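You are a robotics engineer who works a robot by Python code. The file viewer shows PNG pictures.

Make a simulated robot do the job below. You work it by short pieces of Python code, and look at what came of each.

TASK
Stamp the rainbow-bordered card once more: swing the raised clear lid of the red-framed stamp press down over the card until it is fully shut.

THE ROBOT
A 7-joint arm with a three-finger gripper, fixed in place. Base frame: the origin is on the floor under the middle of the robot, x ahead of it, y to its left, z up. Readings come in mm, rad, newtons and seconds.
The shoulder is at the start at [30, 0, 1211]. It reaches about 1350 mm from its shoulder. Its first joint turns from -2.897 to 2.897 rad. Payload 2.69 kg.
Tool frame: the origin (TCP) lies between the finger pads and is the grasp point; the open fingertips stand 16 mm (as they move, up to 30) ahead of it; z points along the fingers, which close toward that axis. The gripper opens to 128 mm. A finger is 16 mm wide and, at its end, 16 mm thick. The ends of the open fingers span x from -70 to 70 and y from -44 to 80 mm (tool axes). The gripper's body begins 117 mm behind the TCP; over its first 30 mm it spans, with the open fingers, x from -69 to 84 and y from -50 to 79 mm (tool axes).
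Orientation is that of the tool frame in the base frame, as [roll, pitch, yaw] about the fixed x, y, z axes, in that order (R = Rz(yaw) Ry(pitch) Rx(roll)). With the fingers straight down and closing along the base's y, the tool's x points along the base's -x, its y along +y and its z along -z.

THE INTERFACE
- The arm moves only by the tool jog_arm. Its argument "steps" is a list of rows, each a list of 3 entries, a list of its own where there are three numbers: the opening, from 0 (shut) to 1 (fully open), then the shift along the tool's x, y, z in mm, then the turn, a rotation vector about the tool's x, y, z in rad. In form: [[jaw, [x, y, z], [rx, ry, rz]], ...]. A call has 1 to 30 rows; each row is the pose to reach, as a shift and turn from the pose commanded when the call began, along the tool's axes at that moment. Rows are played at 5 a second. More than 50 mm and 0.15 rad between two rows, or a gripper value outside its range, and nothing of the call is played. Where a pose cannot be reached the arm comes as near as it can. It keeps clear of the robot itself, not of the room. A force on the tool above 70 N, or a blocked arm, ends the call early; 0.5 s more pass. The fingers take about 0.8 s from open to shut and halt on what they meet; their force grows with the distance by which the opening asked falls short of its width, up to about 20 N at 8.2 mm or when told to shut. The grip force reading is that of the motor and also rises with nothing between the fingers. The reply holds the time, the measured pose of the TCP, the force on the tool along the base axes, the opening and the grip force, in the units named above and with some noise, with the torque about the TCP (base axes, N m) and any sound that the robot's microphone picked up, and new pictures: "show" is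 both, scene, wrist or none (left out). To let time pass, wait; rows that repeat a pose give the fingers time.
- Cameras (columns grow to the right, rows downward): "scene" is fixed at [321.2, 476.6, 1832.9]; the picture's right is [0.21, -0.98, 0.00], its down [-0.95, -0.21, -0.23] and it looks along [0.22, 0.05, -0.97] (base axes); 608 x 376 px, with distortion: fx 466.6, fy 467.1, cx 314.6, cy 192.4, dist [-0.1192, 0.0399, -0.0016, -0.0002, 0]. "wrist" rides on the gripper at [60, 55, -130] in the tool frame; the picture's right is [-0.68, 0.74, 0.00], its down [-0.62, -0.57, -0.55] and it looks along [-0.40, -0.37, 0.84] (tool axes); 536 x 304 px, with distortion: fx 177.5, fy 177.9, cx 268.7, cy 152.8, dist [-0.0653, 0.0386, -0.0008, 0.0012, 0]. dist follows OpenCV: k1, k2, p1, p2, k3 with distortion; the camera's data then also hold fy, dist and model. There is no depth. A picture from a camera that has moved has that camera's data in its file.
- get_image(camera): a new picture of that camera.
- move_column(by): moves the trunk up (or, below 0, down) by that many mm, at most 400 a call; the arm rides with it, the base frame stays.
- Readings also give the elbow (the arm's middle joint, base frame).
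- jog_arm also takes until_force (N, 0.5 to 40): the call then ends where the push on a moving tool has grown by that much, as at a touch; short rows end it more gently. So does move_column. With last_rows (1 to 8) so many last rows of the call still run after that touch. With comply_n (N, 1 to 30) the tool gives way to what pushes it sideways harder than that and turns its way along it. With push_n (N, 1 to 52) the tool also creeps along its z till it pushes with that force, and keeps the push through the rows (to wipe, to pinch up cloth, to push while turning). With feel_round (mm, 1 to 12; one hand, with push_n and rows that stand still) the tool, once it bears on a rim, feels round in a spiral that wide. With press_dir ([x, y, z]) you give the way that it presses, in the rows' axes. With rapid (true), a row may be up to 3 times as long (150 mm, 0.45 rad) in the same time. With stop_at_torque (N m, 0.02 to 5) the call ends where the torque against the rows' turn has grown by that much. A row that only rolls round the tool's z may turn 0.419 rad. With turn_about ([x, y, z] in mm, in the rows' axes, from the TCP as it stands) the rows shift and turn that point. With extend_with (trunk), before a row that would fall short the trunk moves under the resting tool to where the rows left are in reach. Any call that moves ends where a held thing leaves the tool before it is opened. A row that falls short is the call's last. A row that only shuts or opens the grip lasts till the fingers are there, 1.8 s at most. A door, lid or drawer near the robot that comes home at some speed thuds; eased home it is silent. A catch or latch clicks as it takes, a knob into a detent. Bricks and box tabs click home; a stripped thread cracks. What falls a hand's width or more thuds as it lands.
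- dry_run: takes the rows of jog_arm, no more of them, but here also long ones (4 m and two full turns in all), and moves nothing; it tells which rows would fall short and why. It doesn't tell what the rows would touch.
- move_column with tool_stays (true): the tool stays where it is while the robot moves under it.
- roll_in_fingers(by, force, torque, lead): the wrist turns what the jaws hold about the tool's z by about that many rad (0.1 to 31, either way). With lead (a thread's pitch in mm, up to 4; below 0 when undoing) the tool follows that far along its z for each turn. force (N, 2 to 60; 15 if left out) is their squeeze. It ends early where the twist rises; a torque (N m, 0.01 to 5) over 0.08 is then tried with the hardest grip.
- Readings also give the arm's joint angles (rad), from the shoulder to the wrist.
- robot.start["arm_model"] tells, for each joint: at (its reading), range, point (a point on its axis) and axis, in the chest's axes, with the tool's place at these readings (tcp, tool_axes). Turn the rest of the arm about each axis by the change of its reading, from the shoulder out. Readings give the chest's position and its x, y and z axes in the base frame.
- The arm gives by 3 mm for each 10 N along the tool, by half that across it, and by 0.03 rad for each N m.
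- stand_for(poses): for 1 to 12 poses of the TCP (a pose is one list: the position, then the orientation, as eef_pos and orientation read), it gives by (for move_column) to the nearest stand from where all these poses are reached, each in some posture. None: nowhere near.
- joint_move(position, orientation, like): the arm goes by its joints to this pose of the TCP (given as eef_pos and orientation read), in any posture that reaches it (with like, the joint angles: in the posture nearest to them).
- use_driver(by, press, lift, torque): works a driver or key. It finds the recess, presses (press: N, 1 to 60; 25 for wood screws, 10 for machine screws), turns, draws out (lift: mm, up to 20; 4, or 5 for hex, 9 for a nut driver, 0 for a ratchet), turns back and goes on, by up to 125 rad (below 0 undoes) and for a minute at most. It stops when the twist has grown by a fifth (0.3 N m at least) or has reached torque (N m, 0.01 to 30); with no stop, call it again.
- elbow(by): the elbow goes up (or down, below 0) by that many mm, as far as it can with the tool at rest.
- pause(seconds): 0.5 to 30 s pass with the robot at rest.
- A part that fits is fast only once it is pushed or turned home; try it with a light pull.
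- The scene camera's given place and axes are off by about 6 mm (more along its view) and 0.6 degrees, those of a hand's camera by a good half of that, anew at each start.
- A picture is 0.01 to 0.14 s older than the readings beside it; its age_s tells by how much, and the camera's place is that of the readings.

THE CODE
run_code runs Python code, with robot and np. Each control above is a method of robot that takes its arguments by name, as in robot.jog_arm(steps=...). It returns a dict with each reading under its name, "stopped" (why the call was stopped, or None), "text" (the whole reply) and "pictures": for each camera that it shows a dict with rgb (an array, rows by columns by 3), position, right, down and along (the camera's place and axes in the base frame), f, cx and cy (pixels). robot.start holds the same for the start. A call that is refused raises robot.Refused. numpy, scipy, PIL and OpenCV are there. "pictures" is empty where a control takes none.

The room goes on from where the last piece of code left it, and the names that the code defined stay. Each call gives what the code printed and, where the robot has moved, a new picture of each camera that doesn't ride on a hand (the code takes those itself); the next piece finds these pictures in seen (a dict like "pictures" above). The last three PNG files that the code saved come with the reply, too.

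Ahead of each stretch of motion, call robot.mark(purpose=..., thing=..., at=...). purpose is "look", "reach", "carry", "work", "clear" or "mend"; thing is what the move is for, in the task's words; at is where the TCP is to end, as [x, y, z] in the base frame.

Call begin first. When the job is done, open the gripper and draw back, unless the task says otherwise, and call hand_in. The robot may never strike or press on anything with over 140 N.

Request:
begin()

```text
The code runs in /workdir/runs/start0.
time_s: 0.0
eef_pos: [716.8, 220.3, 1099.3]
orientation: [3.14, 0.0, 3.141]
wrist_force: [-0.3, -0.3, -0.4]
moment: [0.0, -0.01, 0.01]
gripper_width: 128.3
finger_force: 0.1
joint angles: [-0.309, 0.372, 0.251, 1.628, 0.0, 0.89, 0.309]
elbow: [315.5, 92.2, 1665.0]
trunk travel left (down, up): [-158.0, 192.0]
chest position: [-0.1, -0.4, 1209.9]
chest axes: [[1.0, 0.0, -0.0001], [0.0, 1.0, -0.0001], [0.0001, 0.0001, 1.0]]
at 0 s; pictures: scene
```

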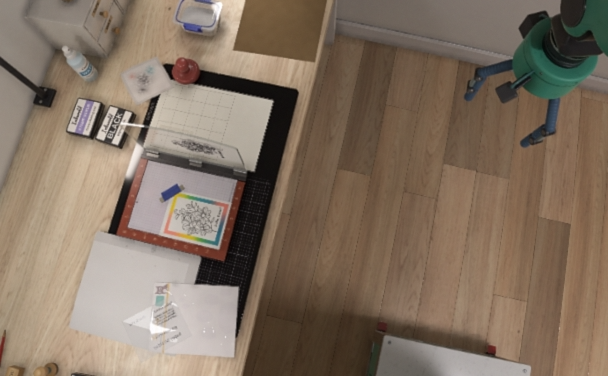

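```python
from PIL import Image
import cv2
s=robot.start
print({k:v for k,v in s.items() if k not in('pictures',)})
for k,v in s['pictures'].items(): print(k,{a:b for a,b in v.items() if a!='rgb'})
r=robot.get_image(camera='scene')
sc=r['pictures']['scene']
Image.fromarray(sc['rgb']).resize((1824,1128),Image.LANCZOS).save('s.png')
Image.fromarray(sc['rgb'][100:290,90:290]).resize((1200,1140),Image.LANCZOS).save('sc.png')
r=robot.get_image(camera='wrist')
w=r['pictures']['wrist'];print({a:b for a,b in w.items() if a!='rgb'})
Image.fromarray(w['rgb']).resize((1608,912),Image.LANCZOS).save('w.png')
```

```text
{'stopped': None, 'text': 'time_s: 0.0\neef_pos: [716.8, 220.3, 1099.3]\norientation: [3.14, 0.0, 3.141]\nwrist_force: [-0.3, -0.3, -0.4]\nmoment: [0.0, -0.01, 0.01]\ngripper_width: 128.3\nfinger_force: 0.1\njoint angles: [-0.309, 0.372, 0.251, 1.628, 0.0, 0.89, 0.309]\nelbow: [315.5, 92.2, 1665.0]\ntrunk travel left (down, up): [-158.0, 192.0]\nchest position: [-0.1, -0.4, 1209.9]\nchest axes: [[1.0, 0.0, -0.0001], [0.0, 1.0, -0.0001], [0.0001, 0.0001, 1.0]]', 'time_s': 0.0, 'eef_pos': [716.8, 220.3, 1099.3], 'orientation': [3.14, 0.0, 3.141], 'wrist_force': [-0.3, -0.3, -0.4], 'moment': [0.0, -0.01, 0.01], 'gripper_width': 128.3, 'finger_force': 0.1, 'joint angles': [-0.309, 0.372, 0.251, 1.628, 0.0, 0.89, 0.309], 'elbow': [315.5, 92.2, 1665.0], 'trunk travel left (down, up)': [-158.0, 192.0], 'chest position': [-0.1, -0.4, 1209.9], 'chest axes': [[1.0, 0.0, -0.0001], [0.0, 1.0, -0.0001], [0.0001, 0.0001, 1.0]], 'arm_model': {'at': [-0.30945, 0.3721, 0.2515, 1.62874, 0.0, 0.88925, 0.30962], 'range': [[-2.86234, 2.86234], [-1.46608, 2.05949], [-0.45379, 1.65806], [0.03491, 2.56563], [-2.86234, 2.86234], [-2.00713, 2.00713], [-3.00197, 3.00197]], 'point': [[29.9, -0.1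, -177.7], [29.9, -0.1, 0.3], [125.3, 30.4, 257.0], [313.4, 90.6, 454.5], [460.8, 137.7, 386.9], [716.7, 219.6, 168.9], [716.7, 219.6, 98.9]], 'axis': [[0.0001, 0.0001, -1.0], [-0.3046, 0.9525, 0.0], [-0.3046, 0.9525, 0.0], [-0.3046, 0.9525, 0.0], [0.7397, 0.2366, -0.6299], [-0.3046, 0.9525, 0.0], [0.0, 0.0, -1.0]], 'slides': [False, False, False, False, False, False, False], 'tcp': [716.8, 219.6, -111.1], 'tool_axes': [[-1.0, 0.0, 0.0], [0.0, 1.0, 0.0], [0.0, 0.0, -1.0]]}}
scene {'position': array([ 321.2,  476.6, 1832.9]), 'right': array([ 0.2132, -0.977 ,  0.    ]), 'down': array([-0.951 , -0.2076, -0.2291]), 'along': array([ 0.2238,  0.0488, -0.9734]), 'f': 466.6, 'cx': 314.6, 'cy': 192.4, 'fy': 467.1, 'dist': array([-0.1192,  0.0399, -0.0016, -0.0002,  0.    ]), 'model': 'radial', 'age_s': 0.023}
wrist {'position': array([ 657.4,  275.5, 1227.9]), 'right': array([6.769e-01, 7.361e-01, 2.000e-04]), 'down': array([ 0.6149, -0.5655,  0.5496]), 'along': array([ 0.4047, -0.3719, -0.8354]), 'f': 177.5, 'cx': 268.7, 'cy': 152.8, 'fy': 177.9, 'dist': array([-0.0653,  0.0386, -0.0008,  0.0012,  0.    ]), 'model': 'radial', 'age_s': 0.032}
{'position': array([ 657.4,  275.5, 1227.9]), 'right': array([6.769e-01, 7.361e-01, 2.000e-04]), 'down': array([ 0.6149, -0.5655,  0.5496]), 'along': array([ 0.4047, -0.3719, -0.8354]), 'f': 177.5, 'cx': 268.7, 'cy': 152.8, 'fy': 177.9, 'dist': array([-0.0653,  0.0386, -0.0008,  0.0012,  0.    ]), 'model': 'radial', 'age_s': 0.032}
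at 0 s; pictures: s.png, sc.png, w.png
```

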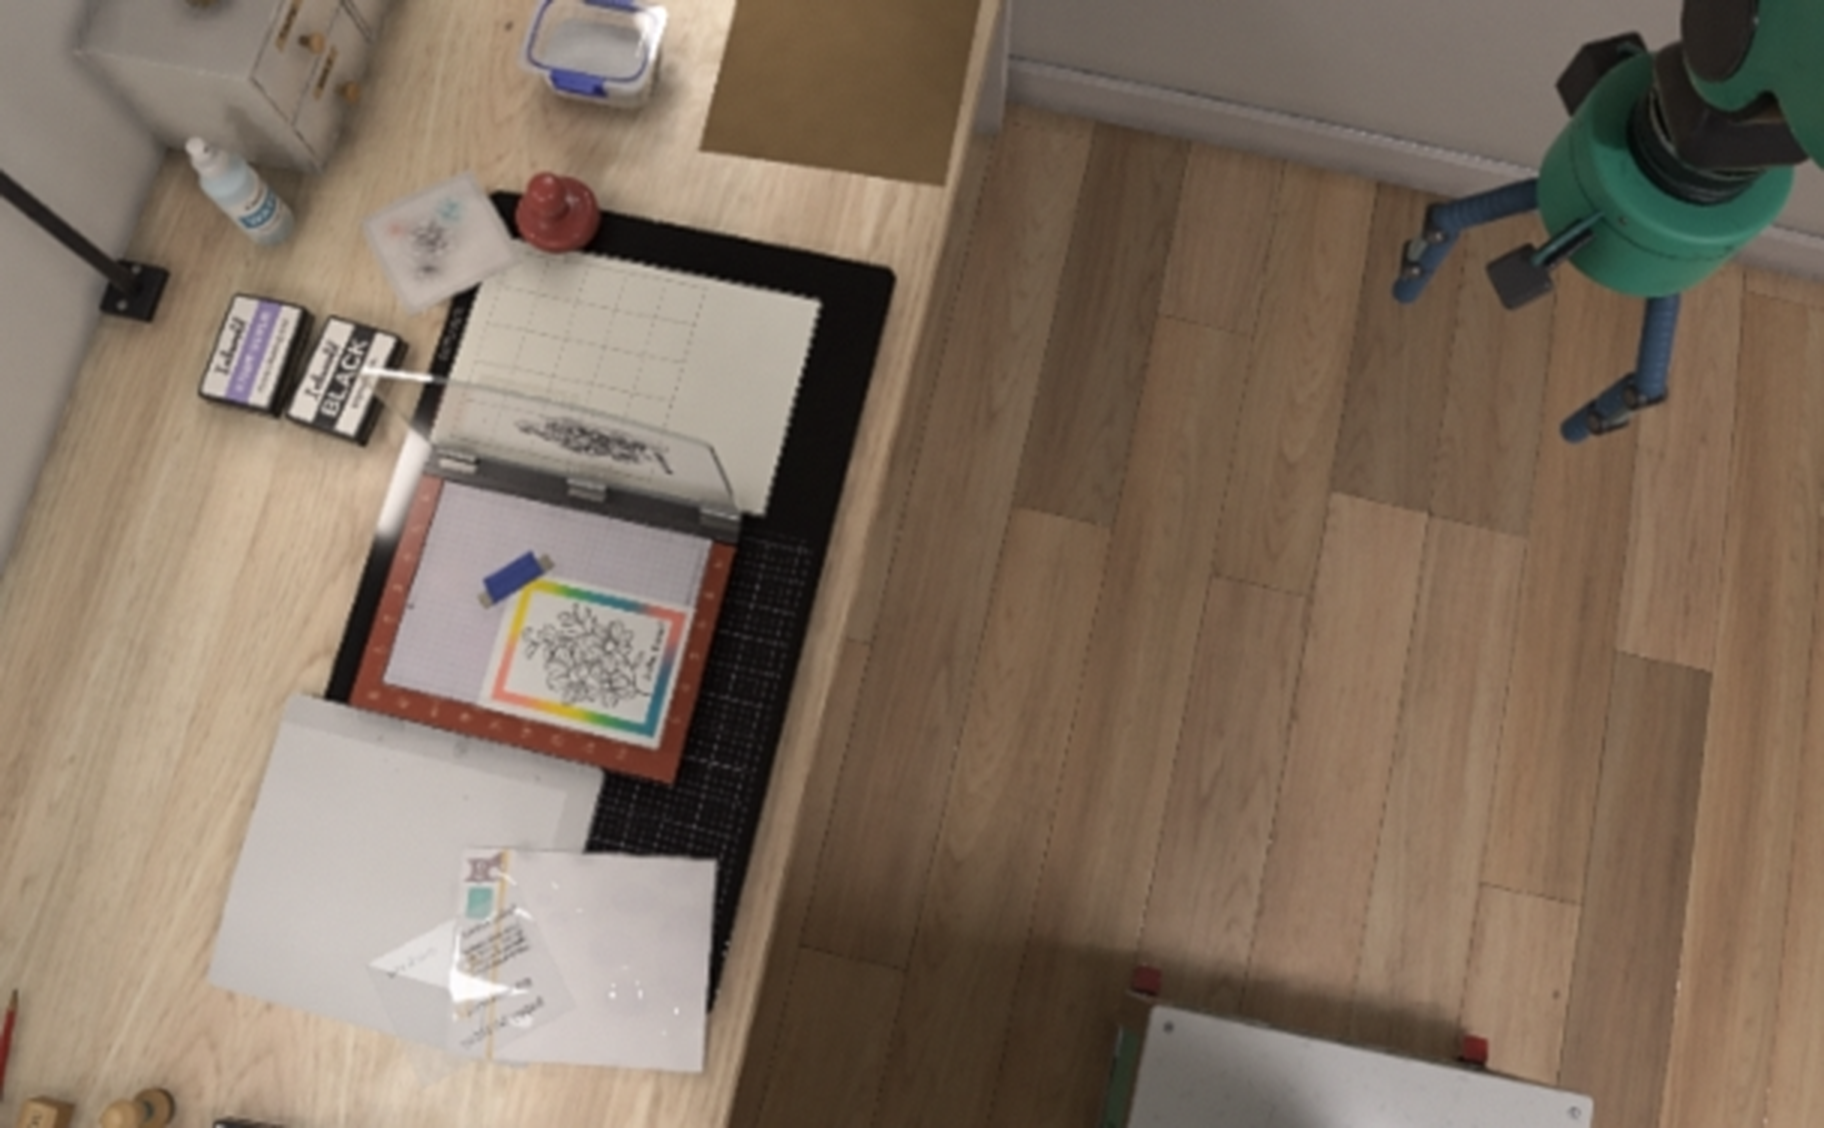

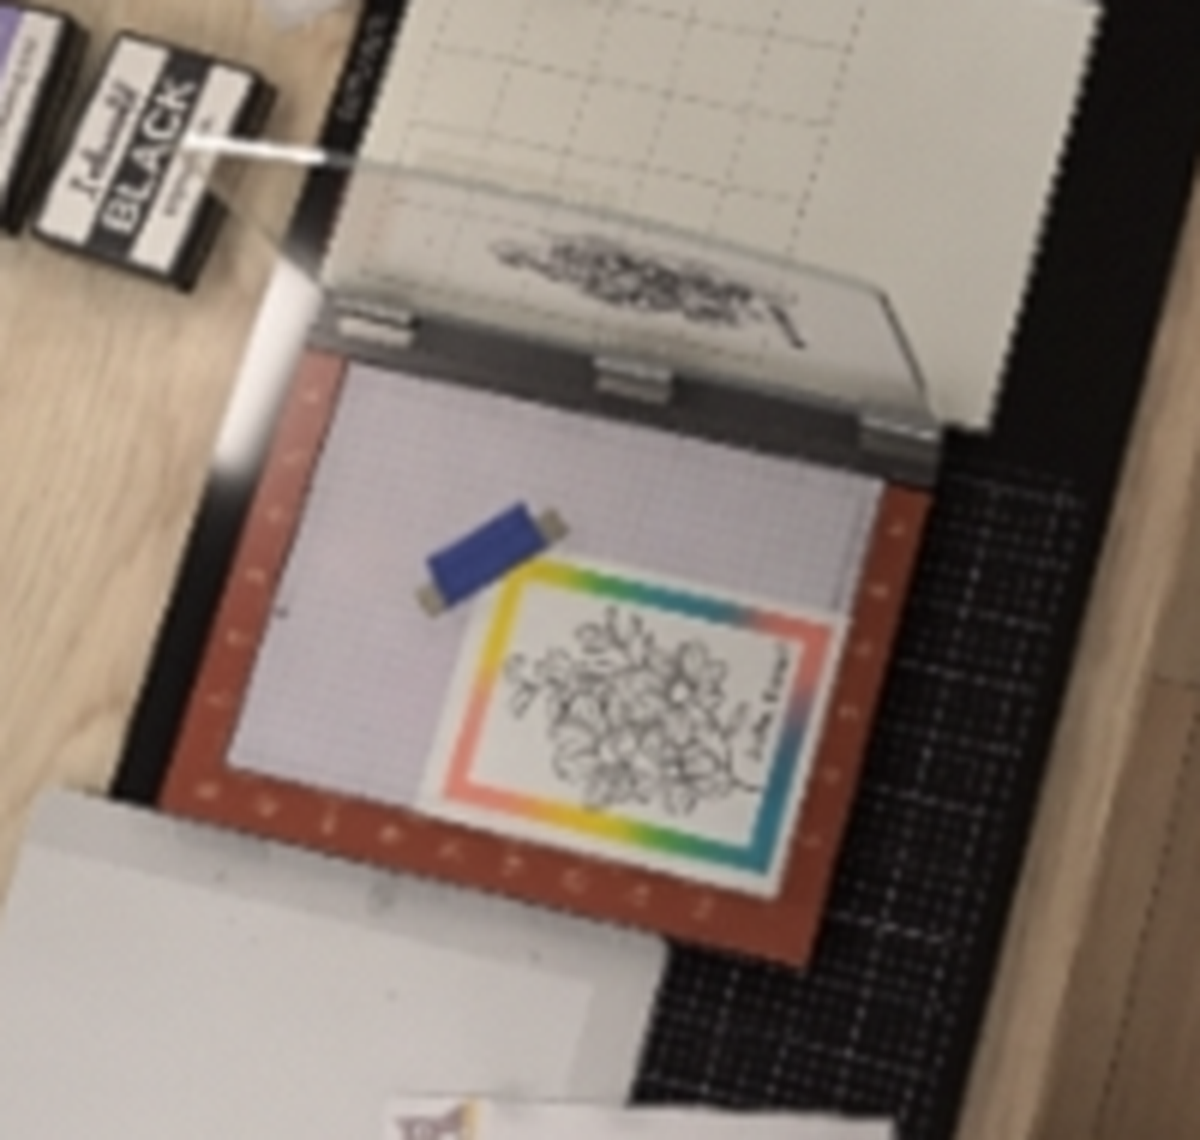

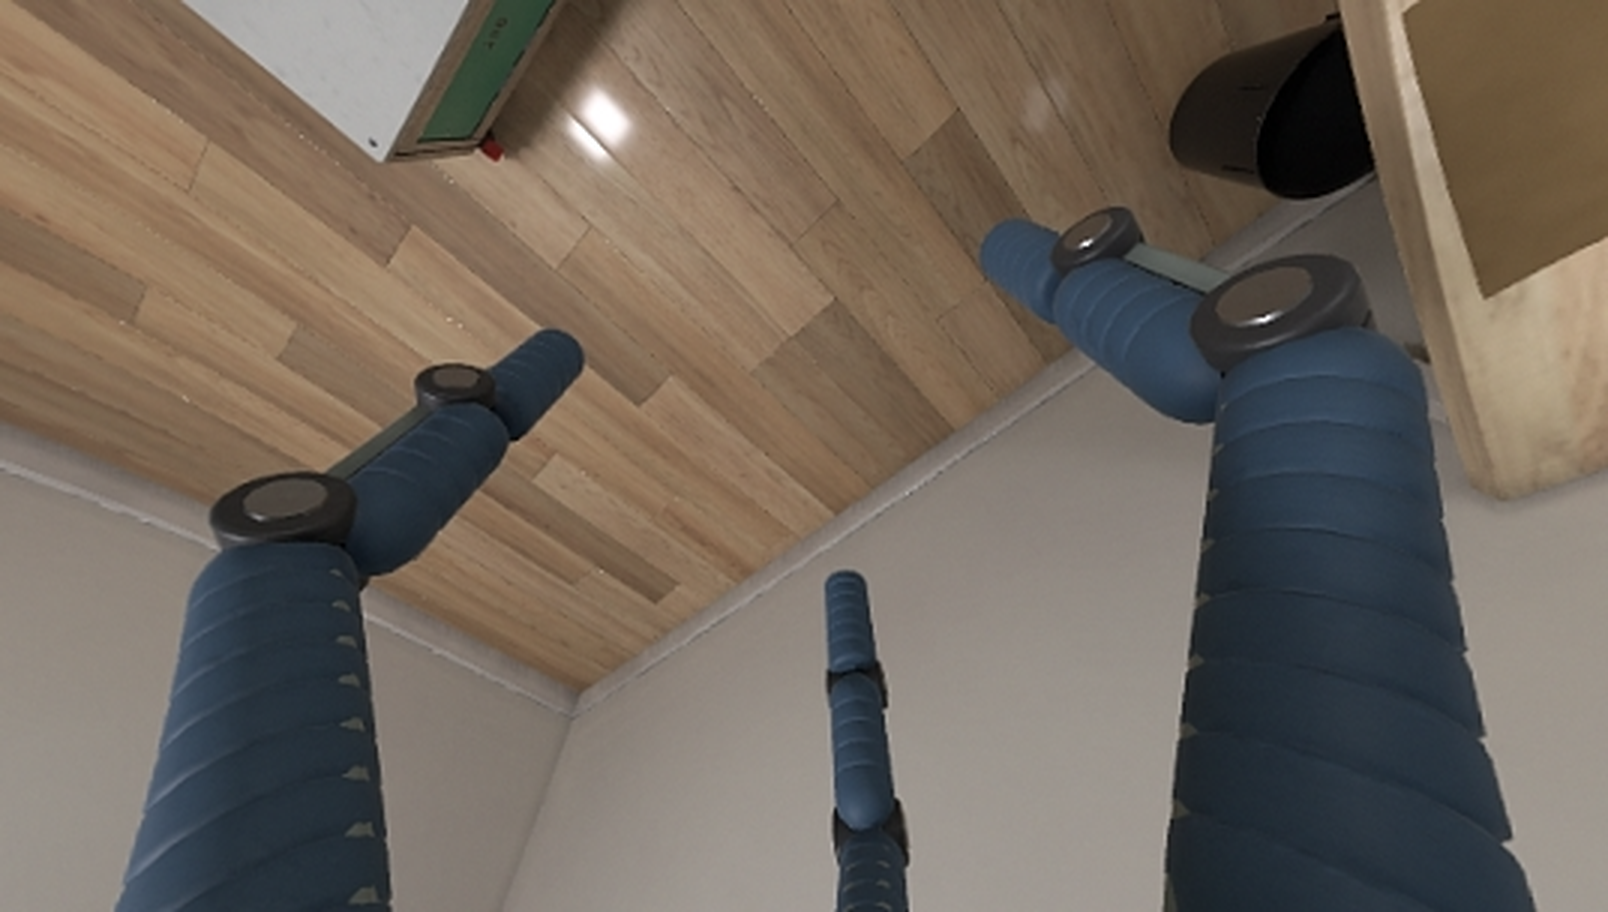

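```python
from scipy.spatial.transform import Rotation as Ro
def K(c): return np.array([[c['f'],0,c['cx']],[0,c.get('fy',c['f']),c['cy']],[0,0,1.]])
def Rc(c): return np.array([c['right'],c['down'],c['along']])
def ray(c,u,v):
    p=cv2.undistortPointsIter(np.array([[[u,v]]],float),K(c),np.array(c['dist']),None,None,(cv2.TERM_CRITERIA_COUNT|cv2.TERM_CRITERIA_EPS,100,1e-9))[0,0]
    d=Rc(c).T@np.array([p[0],p[1],1]); return d/np.linalg.norm(d)
def onz(c,u,v,z):
    d=ray(c,u,v);o=np.array(c['position']);return o+d*(z-o[2])/d[2]
def proj(c,P):
    P=np.atleast_2d(np.array(P,float))
    q=(P-np.array(c['position']))@Rc(c).T
    return cv2.projectPoints(q,np.zeros(3),np.zeros(3),K(c),np.array(c['dist']))[0][:,0]
def tri(obs):
    A=np.zeros((3,3));b=np.zeros(3)
    for c,u,v in obs:
        d=ray(c,u,v);M=np.eye(3)-np.outer(d,d);A+=M;b+=M@np.array(c['position'])
    P=np.linalg.solve(A,b)
    return P,[np.round(proj(c,P)[0]-[u,v],1) for c,u,v in obs]
def avg(cam,n=8):
    ps=[robot.get_image(camera=cam)['pictures'][cam] for i in range(n)]
    c=dict(ps[0]);c['rgb']=np.mean([p['rgb'] for p in ps],0).round().astype(np.uint8)
    for k in('position','right','down','along'): c[k]=np.mean([p[k] for p in ps],0)
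    return c
def crop(c,x0,y0,x1,y1,k,name,gain=1):
    im=Image.fromarray(np.clip(c['rgb'][y0:y1,x0:x1]*float(gain),0,255).astype(np.uint8)).resize(((x1-x0)*k,(y1-y0)*k),Image.BICUBIC);im.save(name);return im
def up(x,y,k=3,x0=0,y0=0): return (x0+(x+.5)/k-.5,y0+(y+.5)/k-.5)
np.set_printoptions(precision=3,suppress=True)
sc=avg('scene');w0=avg('wrist')
print(tri([(sc,*up(944,184)),(w0,*up(1403,12))]))
crop(w0,420,0,536,180,6,'w.png')
crop(sc,110,110,260,200,10,'sc.png')
for z in(750,800,850,900):
    print(z)
    for n,p in dict(fl=(160,806),fr=(808,967),hr=(938,432),hl=(325,300),br=(930,492),bl=(305,350)).items(): print(n,onz(sc,*up(*p,6,90,100),z))
```

```text
(array([895.773, 603.352, 762.845]), [array([-0.3,  2.3]), array([2.2, 2. ])])
750
fl [369.546 971.624 750.   ]
fr [366.279 701.043 750.   ]
hr [585.179 703.995 750.   ]
hl [586.022 967.608 750.   ]
br [560.322 700.986 750.   ]
bl [563.581 969.391 750.   ]
800
fl [367.314 948.767 800.   ]
fr [364.198 690.68  800.   ]
hr [572.99  693.496 800.   ]
hl [573.795 944.937 800.   ]
br [549.281 690.626 800.   ]
bl [552.39  946.638 800.   ]
850
fl [365.082 925.911 850.   ]
fr [362.117 680.317 850.   ]
hr [560.802 682.996 850.   ]
hl [561.567 922.266 850.   ]
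br [538.24  680.266 850.   ]
bl [541.199 923.884 850.   ]
900
fl [362.849 903.054 900.   ]
fr [360.035 669.954 900.   ]
hr [548.613 672.497 900.   ]
hl [549.34  899.595 900.   ]
br [527.199 669.905 900.   ]
bl [530.008 901.131 900.   ]
at 0 s; pictures: w.png, sc.png
```

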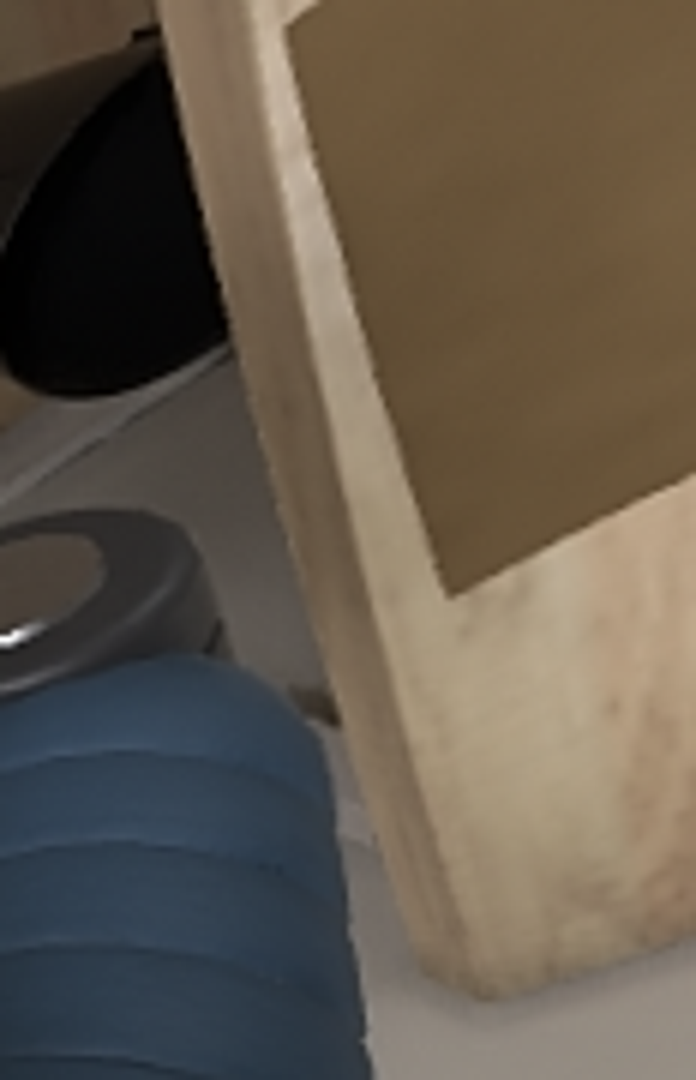

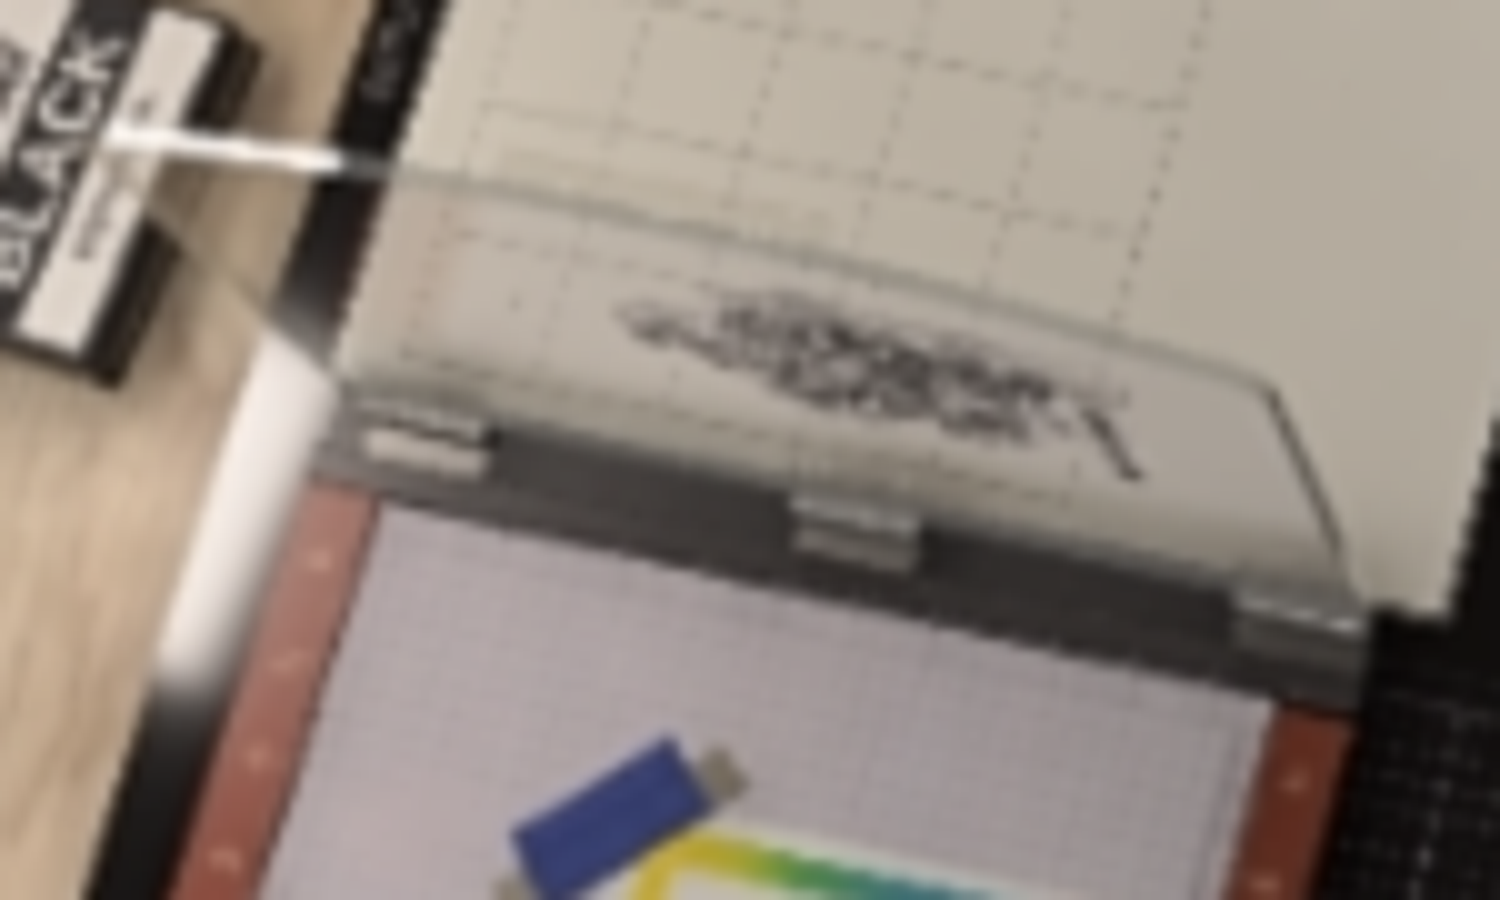

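```python
def ony(c,u,v,y):
    d=ray(c,u,v);o=np.array(c['position']);return o+d*(y-o[1])/d[1]
for z in(760,775,790):
    hr=onz(sc,*up(1362,615,10,110,110),z);hl=onz(sc,*up(345,400,10,110,110),z)
    print(z,hr,hl,[onz(sc,*up(*p,10,110,110),z) for p in[(430,420),(855,510),(1300,608)]])
    print('  ',ony(sc,*up(1270,385,10,110,110),hr[1]),ony(sc,*up(105,135,10,110,110),hl[1]))
for z in (950,970,990):
    print(z,[onz(sc,*up(*p,10,110,110),z) for p in[(1270,385),(1000,305),(750,235),(560,200),(340,162),(105,135)]])
```

```text
760 [583.94  702.615 760.   ] [583.816 962.357 760.   ] [array([583.327, 939.816, 760.   ]), array([583.349, 829.912, 760.   ]), array([582.461, 717.642, 760.   ])]
   [591.844 702.615 908.492] [592.033 962.357 915.006]
775 [580.267 699.455 775.   ] [580.145 955.565 775.   ] [array([579.663, 933.34 , 775.   ]), array([579.684, 824.972, 775.   ]), array([578.808, 714.272, 775.   ])]
   [588.06  699.455 921.415] [588.247 955.565 927.839]
790 [576.594 696.295 790.   ] [576.473 948.774 790.   ] [array([575.998, 926.864, 790.   ]), array([576.019, 820.033, 790.   ]), array([575.155, 710.902, 790.   ])]
   [584.276 696.295 934.339] [584.46  948.774 940.672]
950 [array([579.691, 692.466, 950.   ]), array([584.61 , 750.271, 950.   ]), array([588.424, 804.514, 950.   ]), array([587.601, 845.264, 950.   ]), array([586.131, 892.966, 950.   ]), array([581.708, 943.838, 950.   ])]
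970 [array([573.836, 687.576, 970.   ]), array([578.643, 744.071, 970.   ]), array([582.371, 797.086, 970.   ]), array([581.566, 836.913, 970.   ]), array([580.13 , 883.534, 970.   ]), array([575.807, 933.253, 970.   ])]
990 [array([567.98 , 682.686, 990.   ]), array([572.676, 737.872, 990.   ]), array([576.318, 789.658, 990.   ]), array([575.531, 828.562, 990.   ]), array([574.128, 874.103, 990.   ]), array([569.906, 922.669, 990.   ])]
at 0 s; pictures: none, as the robot has not moved
```

```python
def Rof(o): return Ro.from_euler('xyz',o).as_matrix()
R0=np.array([[-1.,0,0],[0,1,0],[0,0,-1]])
cmd=[np.array([716.8,220.0,1099.2]),R0.copy()]
def rows_of(poses):
    p0,Rr=cmd
    return [[float(j),(Rr.T@(np.array(p)-p0)).tolist(),Ro.from_matrix(Rr.T@R).as_rotvec().tolist()] for j,p,R in poses]
def go(poses,**kw):
    r=robot.jog_arm(steps=rows_of(poses),**kw)
    if r['stopped']: cmd[:]=[np.array(r['eef_pos']),Rof(r['orientation'])]
    else: cmd[:]=[np.array(poses[-1][1],float),poses[-1][2]]
    print(r['text']);return r
def Rz(a): return Ro.from_euler('z',a,degrees=True).as_matrix()
def Ry(a): return Ro.from_euler('y',a,degrees=True).as_matrix()
def ease(n,k=3):
    v=np.minimum(1,np.minimum(np.arange(1,n+1),np.arange(n,0,-1))/k);return np.cumsum(v)/v.sum()
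R1=Rz(90)@R0
P1=np.array([612,685,1080.])
leg1=[(1,cmd[0]+(P1-cmd[0])*t,Rz(90*t)@R0) for t in ease(14)]
print(robot.dry_run(steps=rows_of(leg1+[(.4,[590,828,1020],R1),(.4,[590,828,945],R1),(.4,[460,828,920],Ry(-25)@R1),(.4,[370,828,795],Ry(-40)@R1),(.4,[400,828,800],R1)]))['text'])
```

```text
every row is in reach
at 0 s; pictures: scene
```

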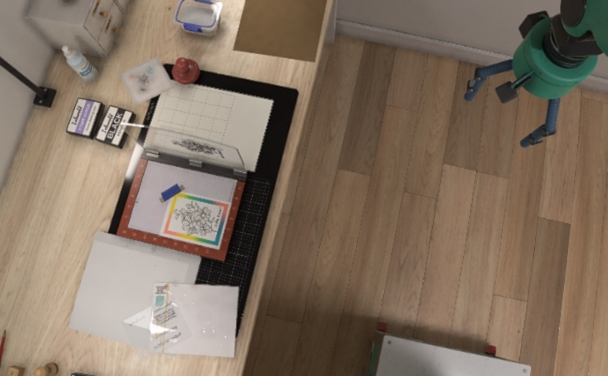

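```python
robot.mark(purpose='reach',thing='raised clear lid of the stamp press',at=[590,828,945])
r=go(leg1)
w1=avg('wrist');s1=avg('scene',4)
crop(w1,0,0,536,304,3,'w.png')
crop(w1,230,0,450,210,6,'wc.png')
```

```text
time_s: 3.3
eef_pos: [612.5, 684.6, 1080.6]
orientation: [3.139, 0.0, -1.57]
wrist_force: [0.0, -0.4, 0.2]
moment: [-0.03, -0.04, 0.02]
gripper_width: 128.3
finger_force: 0.1
joint angles: [-0.866, 0.73, 0.161, 1.159, 0.002, 1.096, -0.707]
elbow: [304.6, 327.7, 1556.2]
joints allow a turn about the tool's z of: [3.665, -2.269]
trunk travel left (down, up): [-158.0, 192.0]
chest position: [-0.3, -0.4, 1209.9]
chest axes: [[1.0, 0.0, 0.0001], [0.0, 1.0, -0.0001], [-0.0001, 0.0001, 1.0]]
at 3 s; pictures: scene, w.png, wc.png
```

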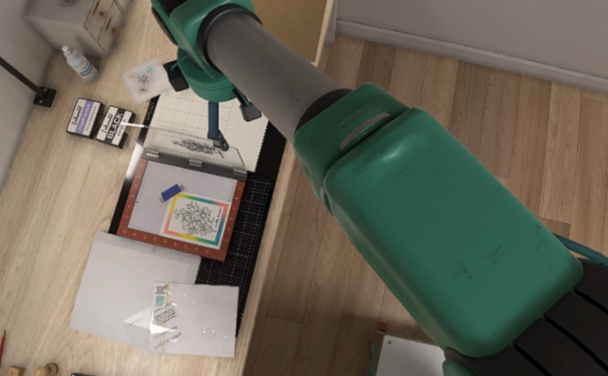

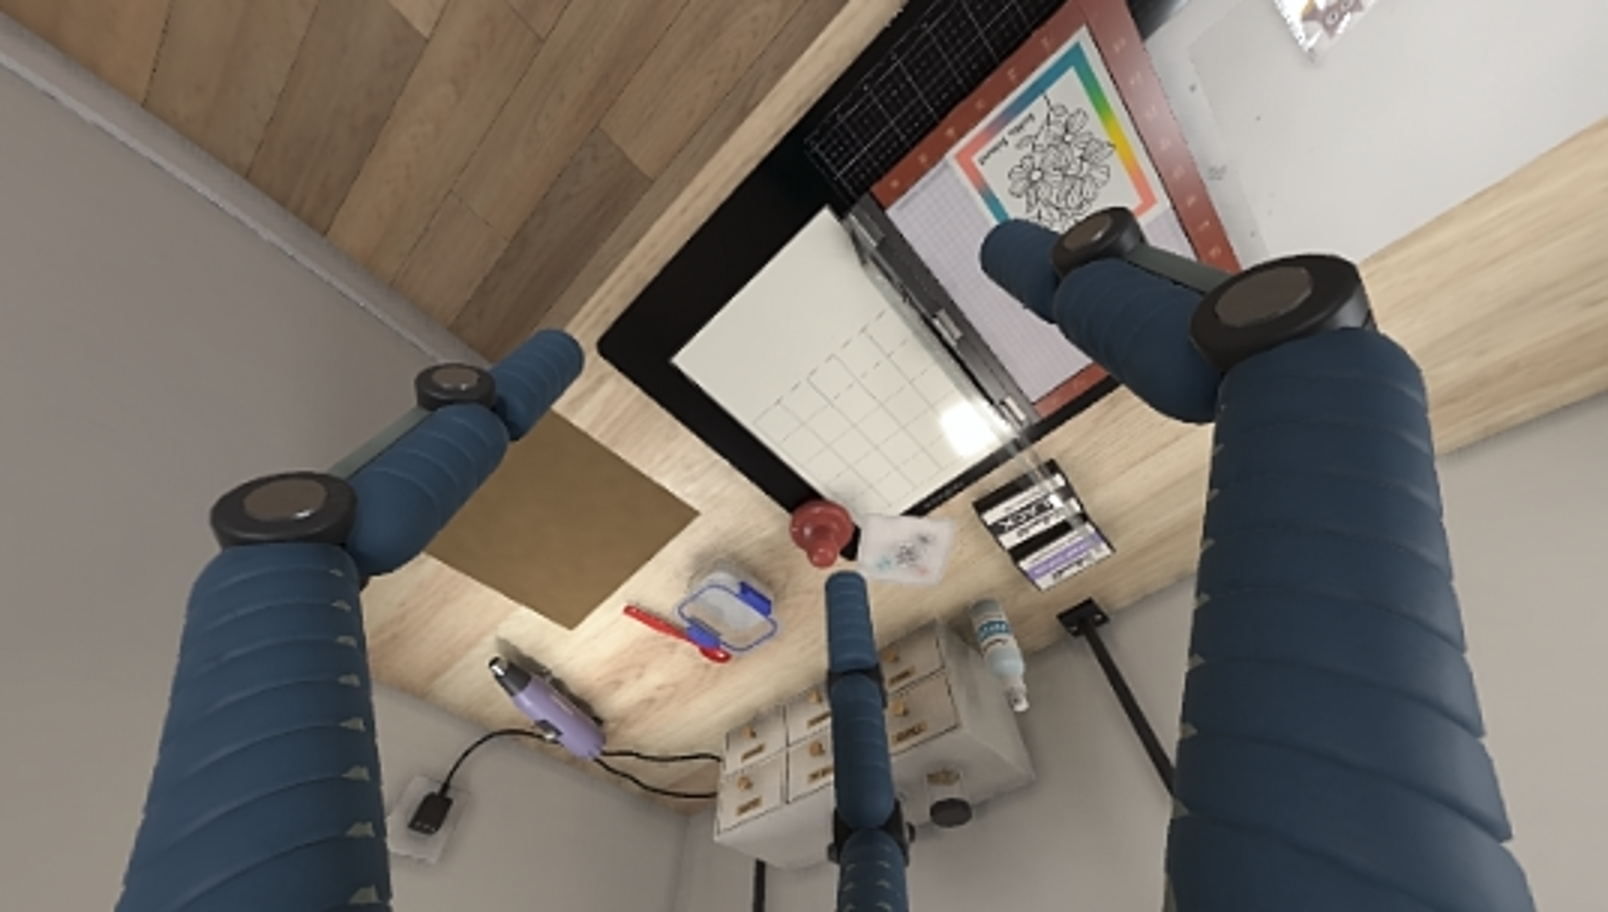

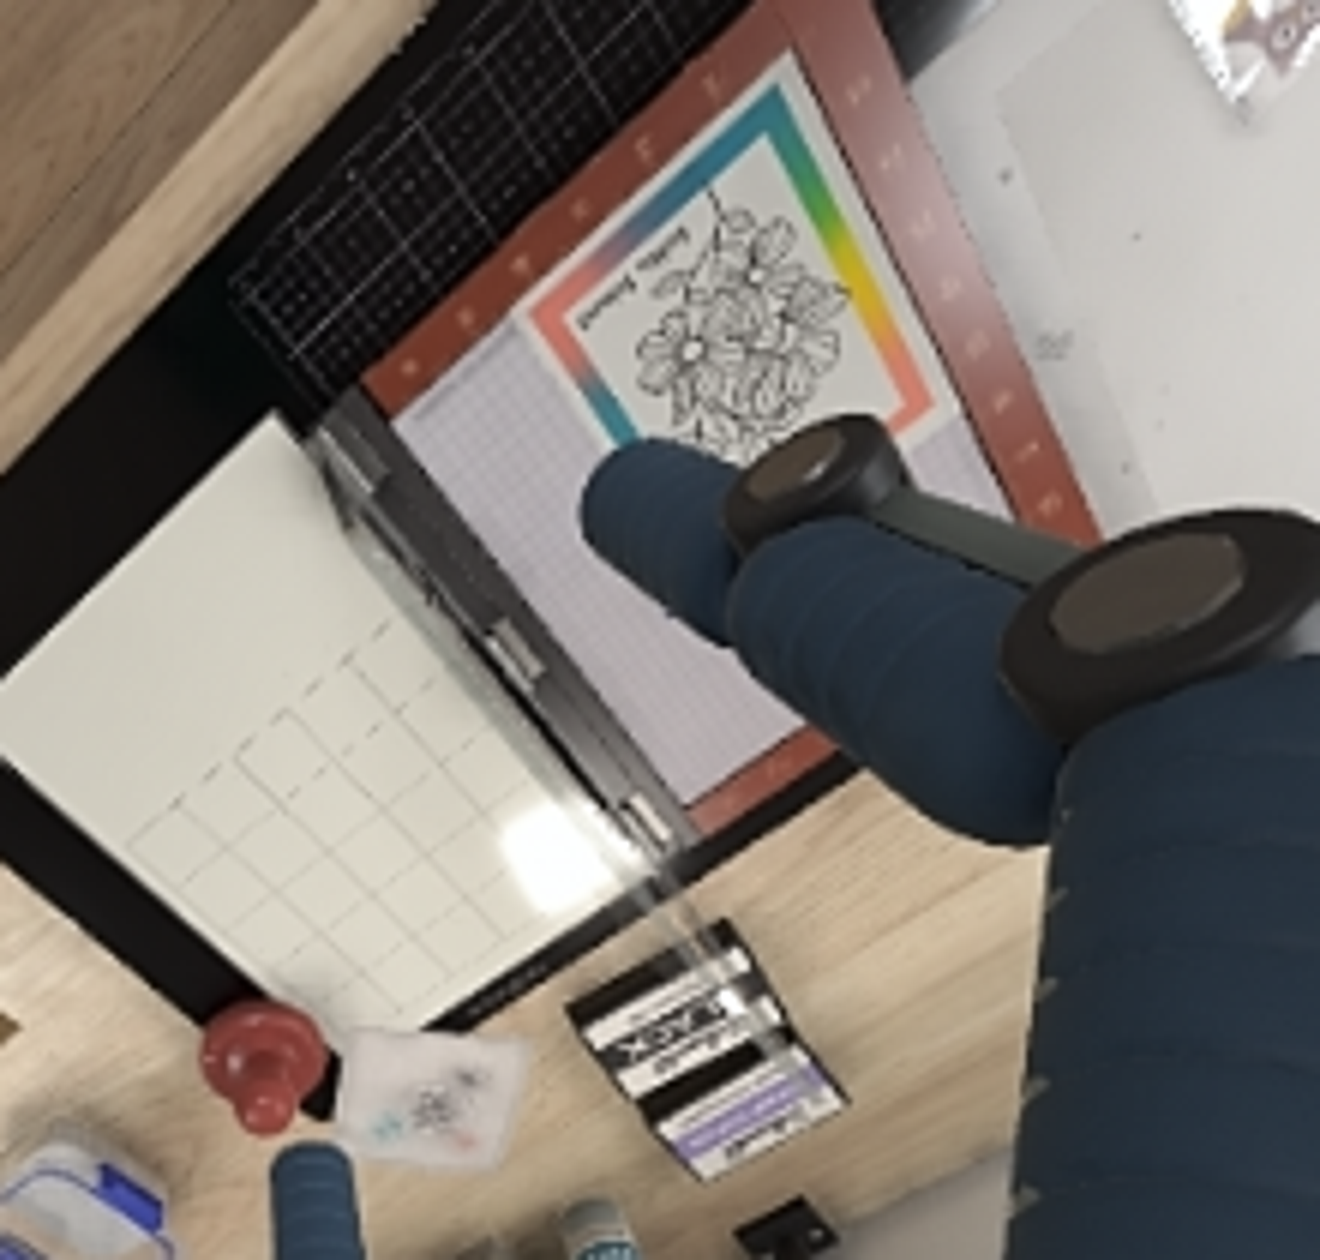

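```python
S6=lambda x,y:(sc,*up(x,y,6,90,100));S10=lambda x,y:(sc,*up(x,y,10,110,110));S3=lambda x,y:(sc,*up(x,y))
W6=lambda x,y:(w1,*up(x,y,6,230,0));W3=lambda x,y:(w1,*up(x,y));V6=lambda x,y:(w0,*up(x,y,6,420,0))
C=dict(
 brown1=[S3(944,184),W3(555,409),V6(286,27)],
 brown2=[S3(701,150),W3(700,513)],
 paperFR=[S3(822,299),W3(670,361)],
 paperNR=[S6(990,430),W6(274,409)],
 rbFR=[S6(768,876),W6(779,81)],
 rbBR=[S6(833,627),W6(524,311)],
 rbFL=[S6(441,796),W6(936,405)],
 redBR=[S10(1356,718),W6(360,374)],
 redBRi=[S10(1276,703),W6(393,417)],
 redBL=[S10(308,480),W6(703,836)],
 redBLi=[S10(380,500),W6(684,806)],
 hR=[S10(1300,608),W6(345,462)],
 hM=[S10(855,510),W6(510,660)],
 hL=[S10(430,420),W6(640,825)],
 lidR=[S10(1270,385),W6(348,530)],
 lidL=[S10(105,135),W6(825,1095)],
)
for k,v in C.items(): print(k,*tri(v))
crop(w1,270,55,390,200,9,'wc.png')
crop(sc,105,110,155,160,18,'sc.png')
```

```text
brown1 [912.93  622.352 733.141] [array([-6. ,  0.8]), array([-3.3, -3.6]), array([1. , 3.5])]
brown2 [903.26  823.294 739.101] [array([-0.3,  0.1]), array([-0.2, -0.1])]
paperFR [783.213 682.431 746.095] [array([0.3, 0.5]), array([-0. ,  0.5])]
paperNR [582.701 676.264 782.791] [array([ 0.5, -0.1]), array([0.5, 0.3])]
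rbFR [395.427 716.15  775.421] [array([1.4, 0.3]), array([0.9, 1.4])]
rbBR [494.646 715.737 774.879] [array([1.6, 0.3]), array([1.1, 1.3])]
rbFL [395.859 848.436 772.306] [array([1.6, 1. ]), array([0.5, 1.9])]
redBR [551.724 687.999 795.094] [array([1.1, 0. ]), array([1. , 0.7])]
redBRi [551.987 707.976 790.344] [array([1.1, 0.1]), array([0.9, 0.8])]
redBL [557.567 959.597 765.445] [array([0.8, 1.6]), array([-0.3,  1.5])]
redBLi [556.536 940.52  764.05 ] [array([1. , 1.7]), array([-0.3,  1.7])]
hR [574.638 707.629 793.272] [array([1.1, 0.1]), array([0.8, 0.8])]
hM [575.746 818.671 781.07 ] [array([1.5, 1.3]), array([0.3, 1.8])]
hL [577.643 933.069 767.145] [array([0.9, 1.8]), array([-0.3,  1.7])]
lidR [576.537 687.33  960.368] [array([1.3, 0.3]), array([1.2, 1.4])]
lidL [577.755 942.983 946.654] [array([0.4, 2.4]), array([-1.2,  2.2])]
at 3 s; pictures: wc.png, sc.png
```

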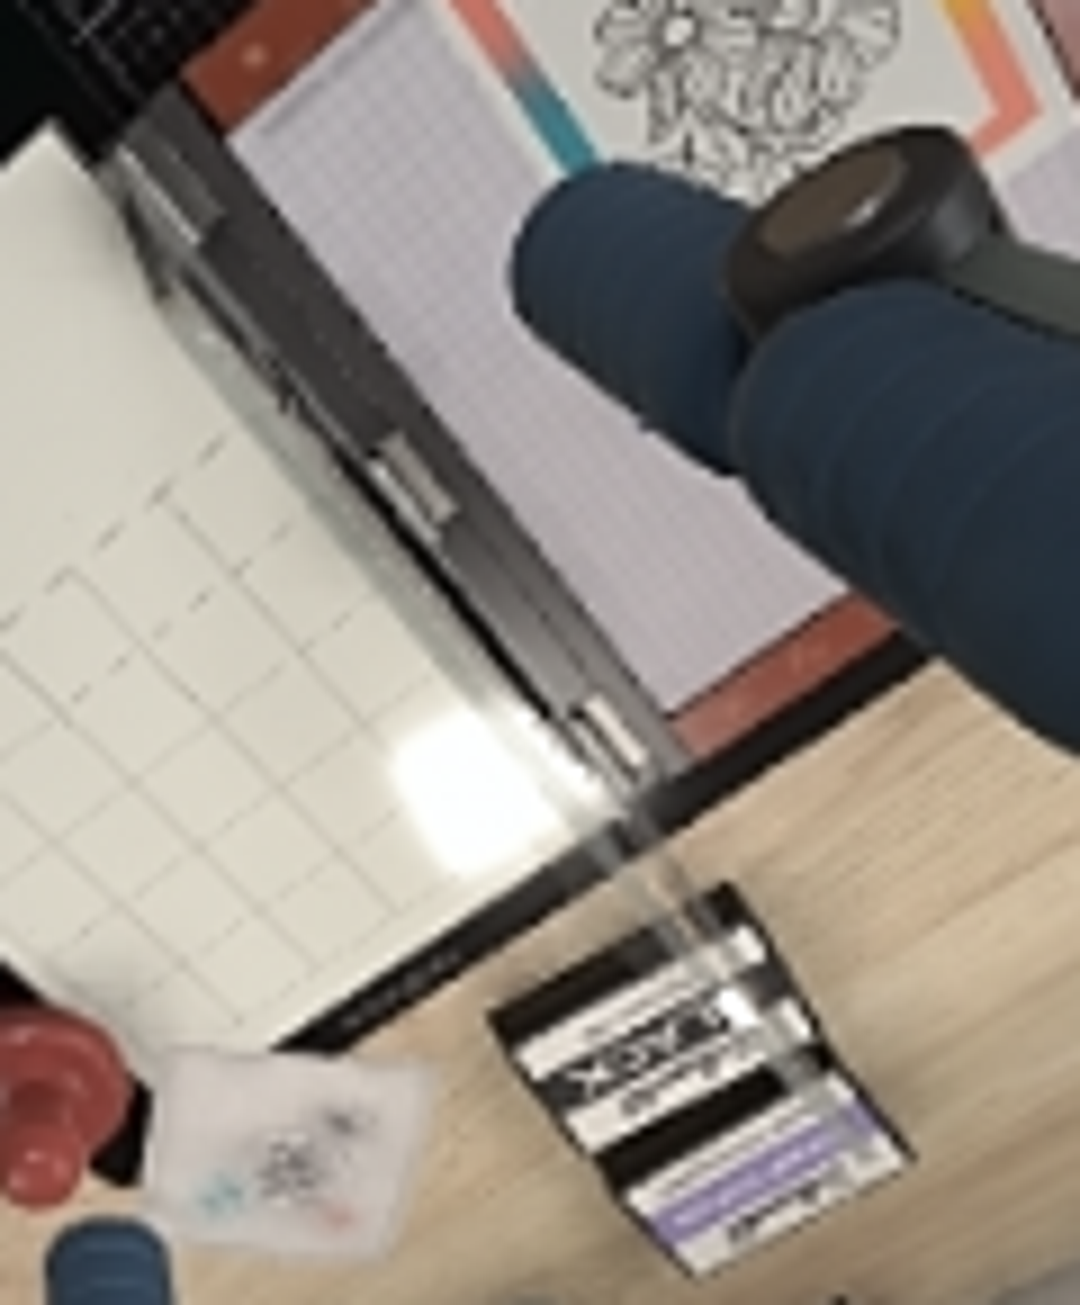

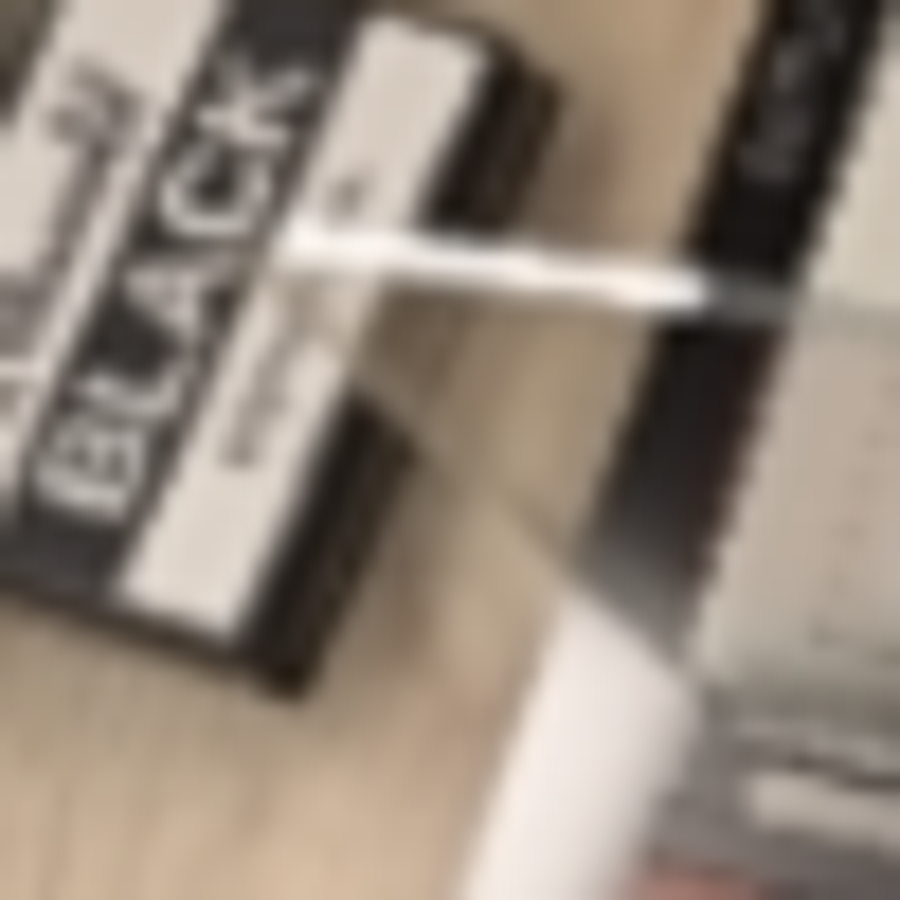

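```python
from scipy.optimize import least_squares
W9=lambda x,y:(w1,*up(x,y,9,270,55));S18=lambda x,y:(sc,*up(x,y,18,105,110))
C['lidL']=[S18(272,238),W9(868,1150)]
C['lidR']=[S10(1270,385),W9(168,305)]
C['inkA']=[S18(298,705),W9(732,880)]
C['inkB']=[S18(562,92),W9(485,1015)]
C['matFR']=[S3(895,270),W3(597,347)]
C['spot']=[S6(378,895),W6(1053,345)]
C['spot2']=[S6(222,874),W6(1126,468)]
C['spot3']=[S6(534,957),W6(1006,177)]
C['spot4']=[S6(391,995),W6(1137,236)]
groups=dict(table=['brown1','brown2','inkA','inkB'],mat=['paperFR','paperNR','matFR','spot','spot2','spot3','spot4'],card=['rbFR','rbBR','rbFL'],red=['redBR','redBRi','redBL','redBLi'],h=['hR','hM','hL'],lid=['lidR','lidL'])
def adj(c,e):
    R=Rc(c);Rn=Ro.from_rotvec(e[3:]).as_matrix()@R
    d=dict(c);d['position']=np.array(c['position'])+R.T@e[:3];d['right'],d['down'],d['along']=Rn;return d
def BA(C,groups,ties=[('mat','table',3,1.5)]):
    names=list(C);gs=list(groups)
    X0=np.array([tri(C[k])[0] for k in names])
    x0=np.r_[np.zeros(12),[np.mean([X0[names.index(n),2] for n in groups[g]]) for g in gs],X0.ravel()]
    def f(x):
        es,ew=x[:6],x[6:12];zg=x[12:12+len(gs)];X=x[12+len(gs):].reshape(-1,3)
        r=list(es/[4,4,7,.007,.007,.007])+list(ew/[2.5,2.5,4,.004,.004,.004])
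        for k,P in zip(names,X):
            for c,u,v in C[k]:
                r+=list((proj(adj(c,es if c['f']>300 else ew),P)[0]-[u,v])/.4)
        for g,z in zip(gs,zg):
            r+=[(X[names.index(n),2]-z)/.7 for n in groups[g]]
        for a,b,d,s in ties: r.append((zg[gs.index(a)]-zg[gs.index(b)]-d)/s)
        return np.array(r)
    o=least_squares(f,x0,loss='soft_l1',x_scale='jac')
    sd=np.sqrt(np.diag(np.linalg.inv(o.jac.T@o.jac)))
    x=o.x;print('cost',o.cost,x[:6],x[6:12]);print(dict(zip(gs,zip(x[12:12+len(gs)].round(1),sd[12:12+len(gs)].round(1)))))
    X=dict(zip(names,x[12+len(gs):].reshape(-1,3)))
    for k in names: print(k,X[k].round(1),[np.round(proj(adj(c,x[:6] if c['f']>300 else x[6:12]),X[k])[0]-[u,v],1).tolist() for c,u,v in C[k]])
    return x[:6],x[6:12],X
es,ew,X=BA(C,groups)
scA=adj(sc,es)
zr=X['redBR'][2]
print('front',onz(scA,*S6(160,806)[1:],zr),onz(scA,*S6(808,967)[1:],zr))
n=np.cross(X['hL']-X['hR'],(X['lidR']+X['lidL'])/2-X['hM']);n/=np.linalg.norm(n)
def onpl(c,u,v,P,n):
    d=ray(c,u,v);o=np.array(c['position']);return o+d*((P-o)@n)/(d@n)
for p in[(1270,385),(1000,305),(750,235),(660,215),(560,200),(340,162),(105,135)]: print(onpl(scA,*S10(*p)[1:],(X['lidR']+X['lidL'])/2,n))
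```

```text
cost 48.289419511594154 [ 1.441  4.497 -5.565  0.003 -0.003  0.009] [ 0.984 -1.554 -1.469 -0.003 -0.    -0.007]
{'table': (np.float64(749.4), np.float64(9.8)), 'mat': (np.float64(754.0), np.float64(9.5)), 'card': (np.float64(761.8), np.float64(9.5)), 'red': (np.float64(762.1), np.float64(10.0)), 'h': (np.float64(763.6), np.float64(10.2)), 'lid': (np.float64(940.6), np.float64(7.3))}
brown1 [899.5 615.4 749.2] [[-5.3, -0.1], [-5.3, -3.7], [0.1, 0.0]]
brown2 [889.2 815.7 749.5] [[0.0, -0.3], [0.2, -0.4]]
paperFR [773.1 677.8 754. ] [[-0.2, -0.1], [-0.1, -0.3]]
paperNR [580.8 677.3 754. ] [[-0.2, 0.0], [-0.2, -0.1]]
rbFR [386.6 715.8 761.9] [[-0.3, 0.1], [-0.2, -0.1]]
rbBR [488.3 715.3 761.7] [[0.3, -0.2], [0.5, 0.0]]
rbFL [387.6 849.7 761.8] [[-0.1, -0.0], [-0.1, -0.1]]
redBR [548.5 690.4 762.2] [[0.2, 0.6], [-0.1, 0.4]]
redBRi [548.4 710.5 762.2] [[0.0, 0.3], [-0.1, 0.2]]
redBL [551.3 958.2 762. ] [[0.1, -0.3], [0.2, -0.2]]
redBLi [550.1 938.5 762. ] [[0.2, -0.1], [0.3, 0.1]]
hR [572.5 710.5 763.7] [[0.1, 0.1], [0.0, 0.2]]
hM [571.8 822.2 763.7] [[0.1, 0.4], [-0.0, 0.4]]
hL [571.6 931.8 763.6] [[0.2, 0.0], [0.2, 0.2]]
lidR [574.6 689.9 940.6] [[0.0, -0.1], [0.1, -0.1]]
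lidL [574.2 944.9 940.6] [[-0.0, 0.1], [-0.1, 0.0]]
inkA [ 565.3 1019.5  749.4] [[0.1, -0.2], [0.2, -0.2]]
inkB [ 660.4 1011.1  749.4] [[0.1, -0.4], [0.7, -0.2]]
matFR [811.9 623.8 754. ] [[-0.1, 0.0], [-0.1, 0.0]]
spot [343.2 864.7 754.2] [[0.1, 0.7], [-0.1, 0.3]]
spot2 [337.3 929.4 754.2] [[-0.2, 0.3], [-0.3, -0.0]]
spot3 [336.3 798.4 754. ] [[-0.0, -0.2], [0.1, -0.1]]
spot4 [308.5 849.2 754. ] [[0.0, 0.0], [0.0, 0.0]]
front [357.679 958.525 762.198] [356.568 690.888 762.198]
[574.87  690.289 938.594]
[574.88  744.313 953.727]
[574.848 794.26  964.95 ]
[574.784 813.127 965.615]
[574.637 835.678 961.648]
[574.361 885.287 956.133]
[573.906 943.751 940.792]
at 3 s; pictures: none, as the robot has not moved
```

```python
C['brown1']=[S3(944,184),V6(286,27)]
import io,contextlib
with contextlib.redirect_stdout(io.StringIO()): es,ew,X=BA(C,groups)
print({k:X[k].round(1) for k in('hM','lidR','lidL','brown1')})
P2=np.array([583.5,820,972.])
def bez(Ps,t):
    Ps=[np.array(p,float) for p in Ps]
    while len(Ps)>1: Ps=[a+(b-a)*t for a,b in zip(Ps,Ps[1:])]
    return Ps[0]
ts=ease(11)
leg2=[(1+(.375-1)*min(1,(i+1)/6),bez([P1,[590,770,1068],[583.5,820,1060],P2],t),R1) for i,t in enumerate(ts)]
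for j,p,_ in leg2: print(round(j,2),p)
assert abs((X['lidR'][0]+X['lidL'][0])/2-575)<4
robot.mark(purpose='reach',thing='raised clear lid of the stamp press',at=P2.tolist())
r=go(leg2)
w2=avg('wrist');s2=avg('scene',4)
crop(w2,0,0,536,304,3,'w.png')
crop(w2,150,0,420,190,6,'wc.png')
```

```text
{'hM': array([574.3, 823. , 772.4]), 'lidR': array([576.7, 692.1, 946.5]), 'lidL': array([576.4, 943.4, 946.6]), 'brown1': array([898.9, 605.8, 759.2])}
0.9 [ 609.619  694.3   1078.679]
0.79 [ 605.228  712.016 1076.033]
0.69 [ 599.531  736.317 1071.671]
0.58 [ 594.833  757.778 1066.222]
0.48 [ 591.062  776.276 1058.996]
0.38 [ 588.142  791.687 1049.3  ]
0.38 [ 586.     803.889 1036.444]
0.38 [ 584.562  812.757 1019.737]
0.38 [583.753 818.169 998.486]
0.38 [583.527 819.795 981.453]
0.38 [583.5 820.  972. ]
time_s: 6.2
eef_pos: [583.8, 818.7, 971.7]
orientation: [3.138, 0.003, -1.572]
wrist_force: [-0.7, -0.5, -0.3]
moment: [-0.02, 0.01, 0.0]
gripper_width: 47.4
finger_force: 0.0
joint angles: [-0.976, 1.037, 0.112, 0.853, 0.005, 1.14, -0.599]
elbow: [312.3, 419.5, 1426.5]
joints allow a turn about the tool's z of: [3.491, -2.269]
trunk travel left (down, up): [-158.0, 192.0]
chest position: [-0.1, -0.3, 1209.9]
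chest axes: [[1.0, 0.0, 0.0], [0.0, 1.0, -0.0002], [0.0, 0.0002, 1.0]]
at 6 s; pictures: scene, w.png, wc.png
```

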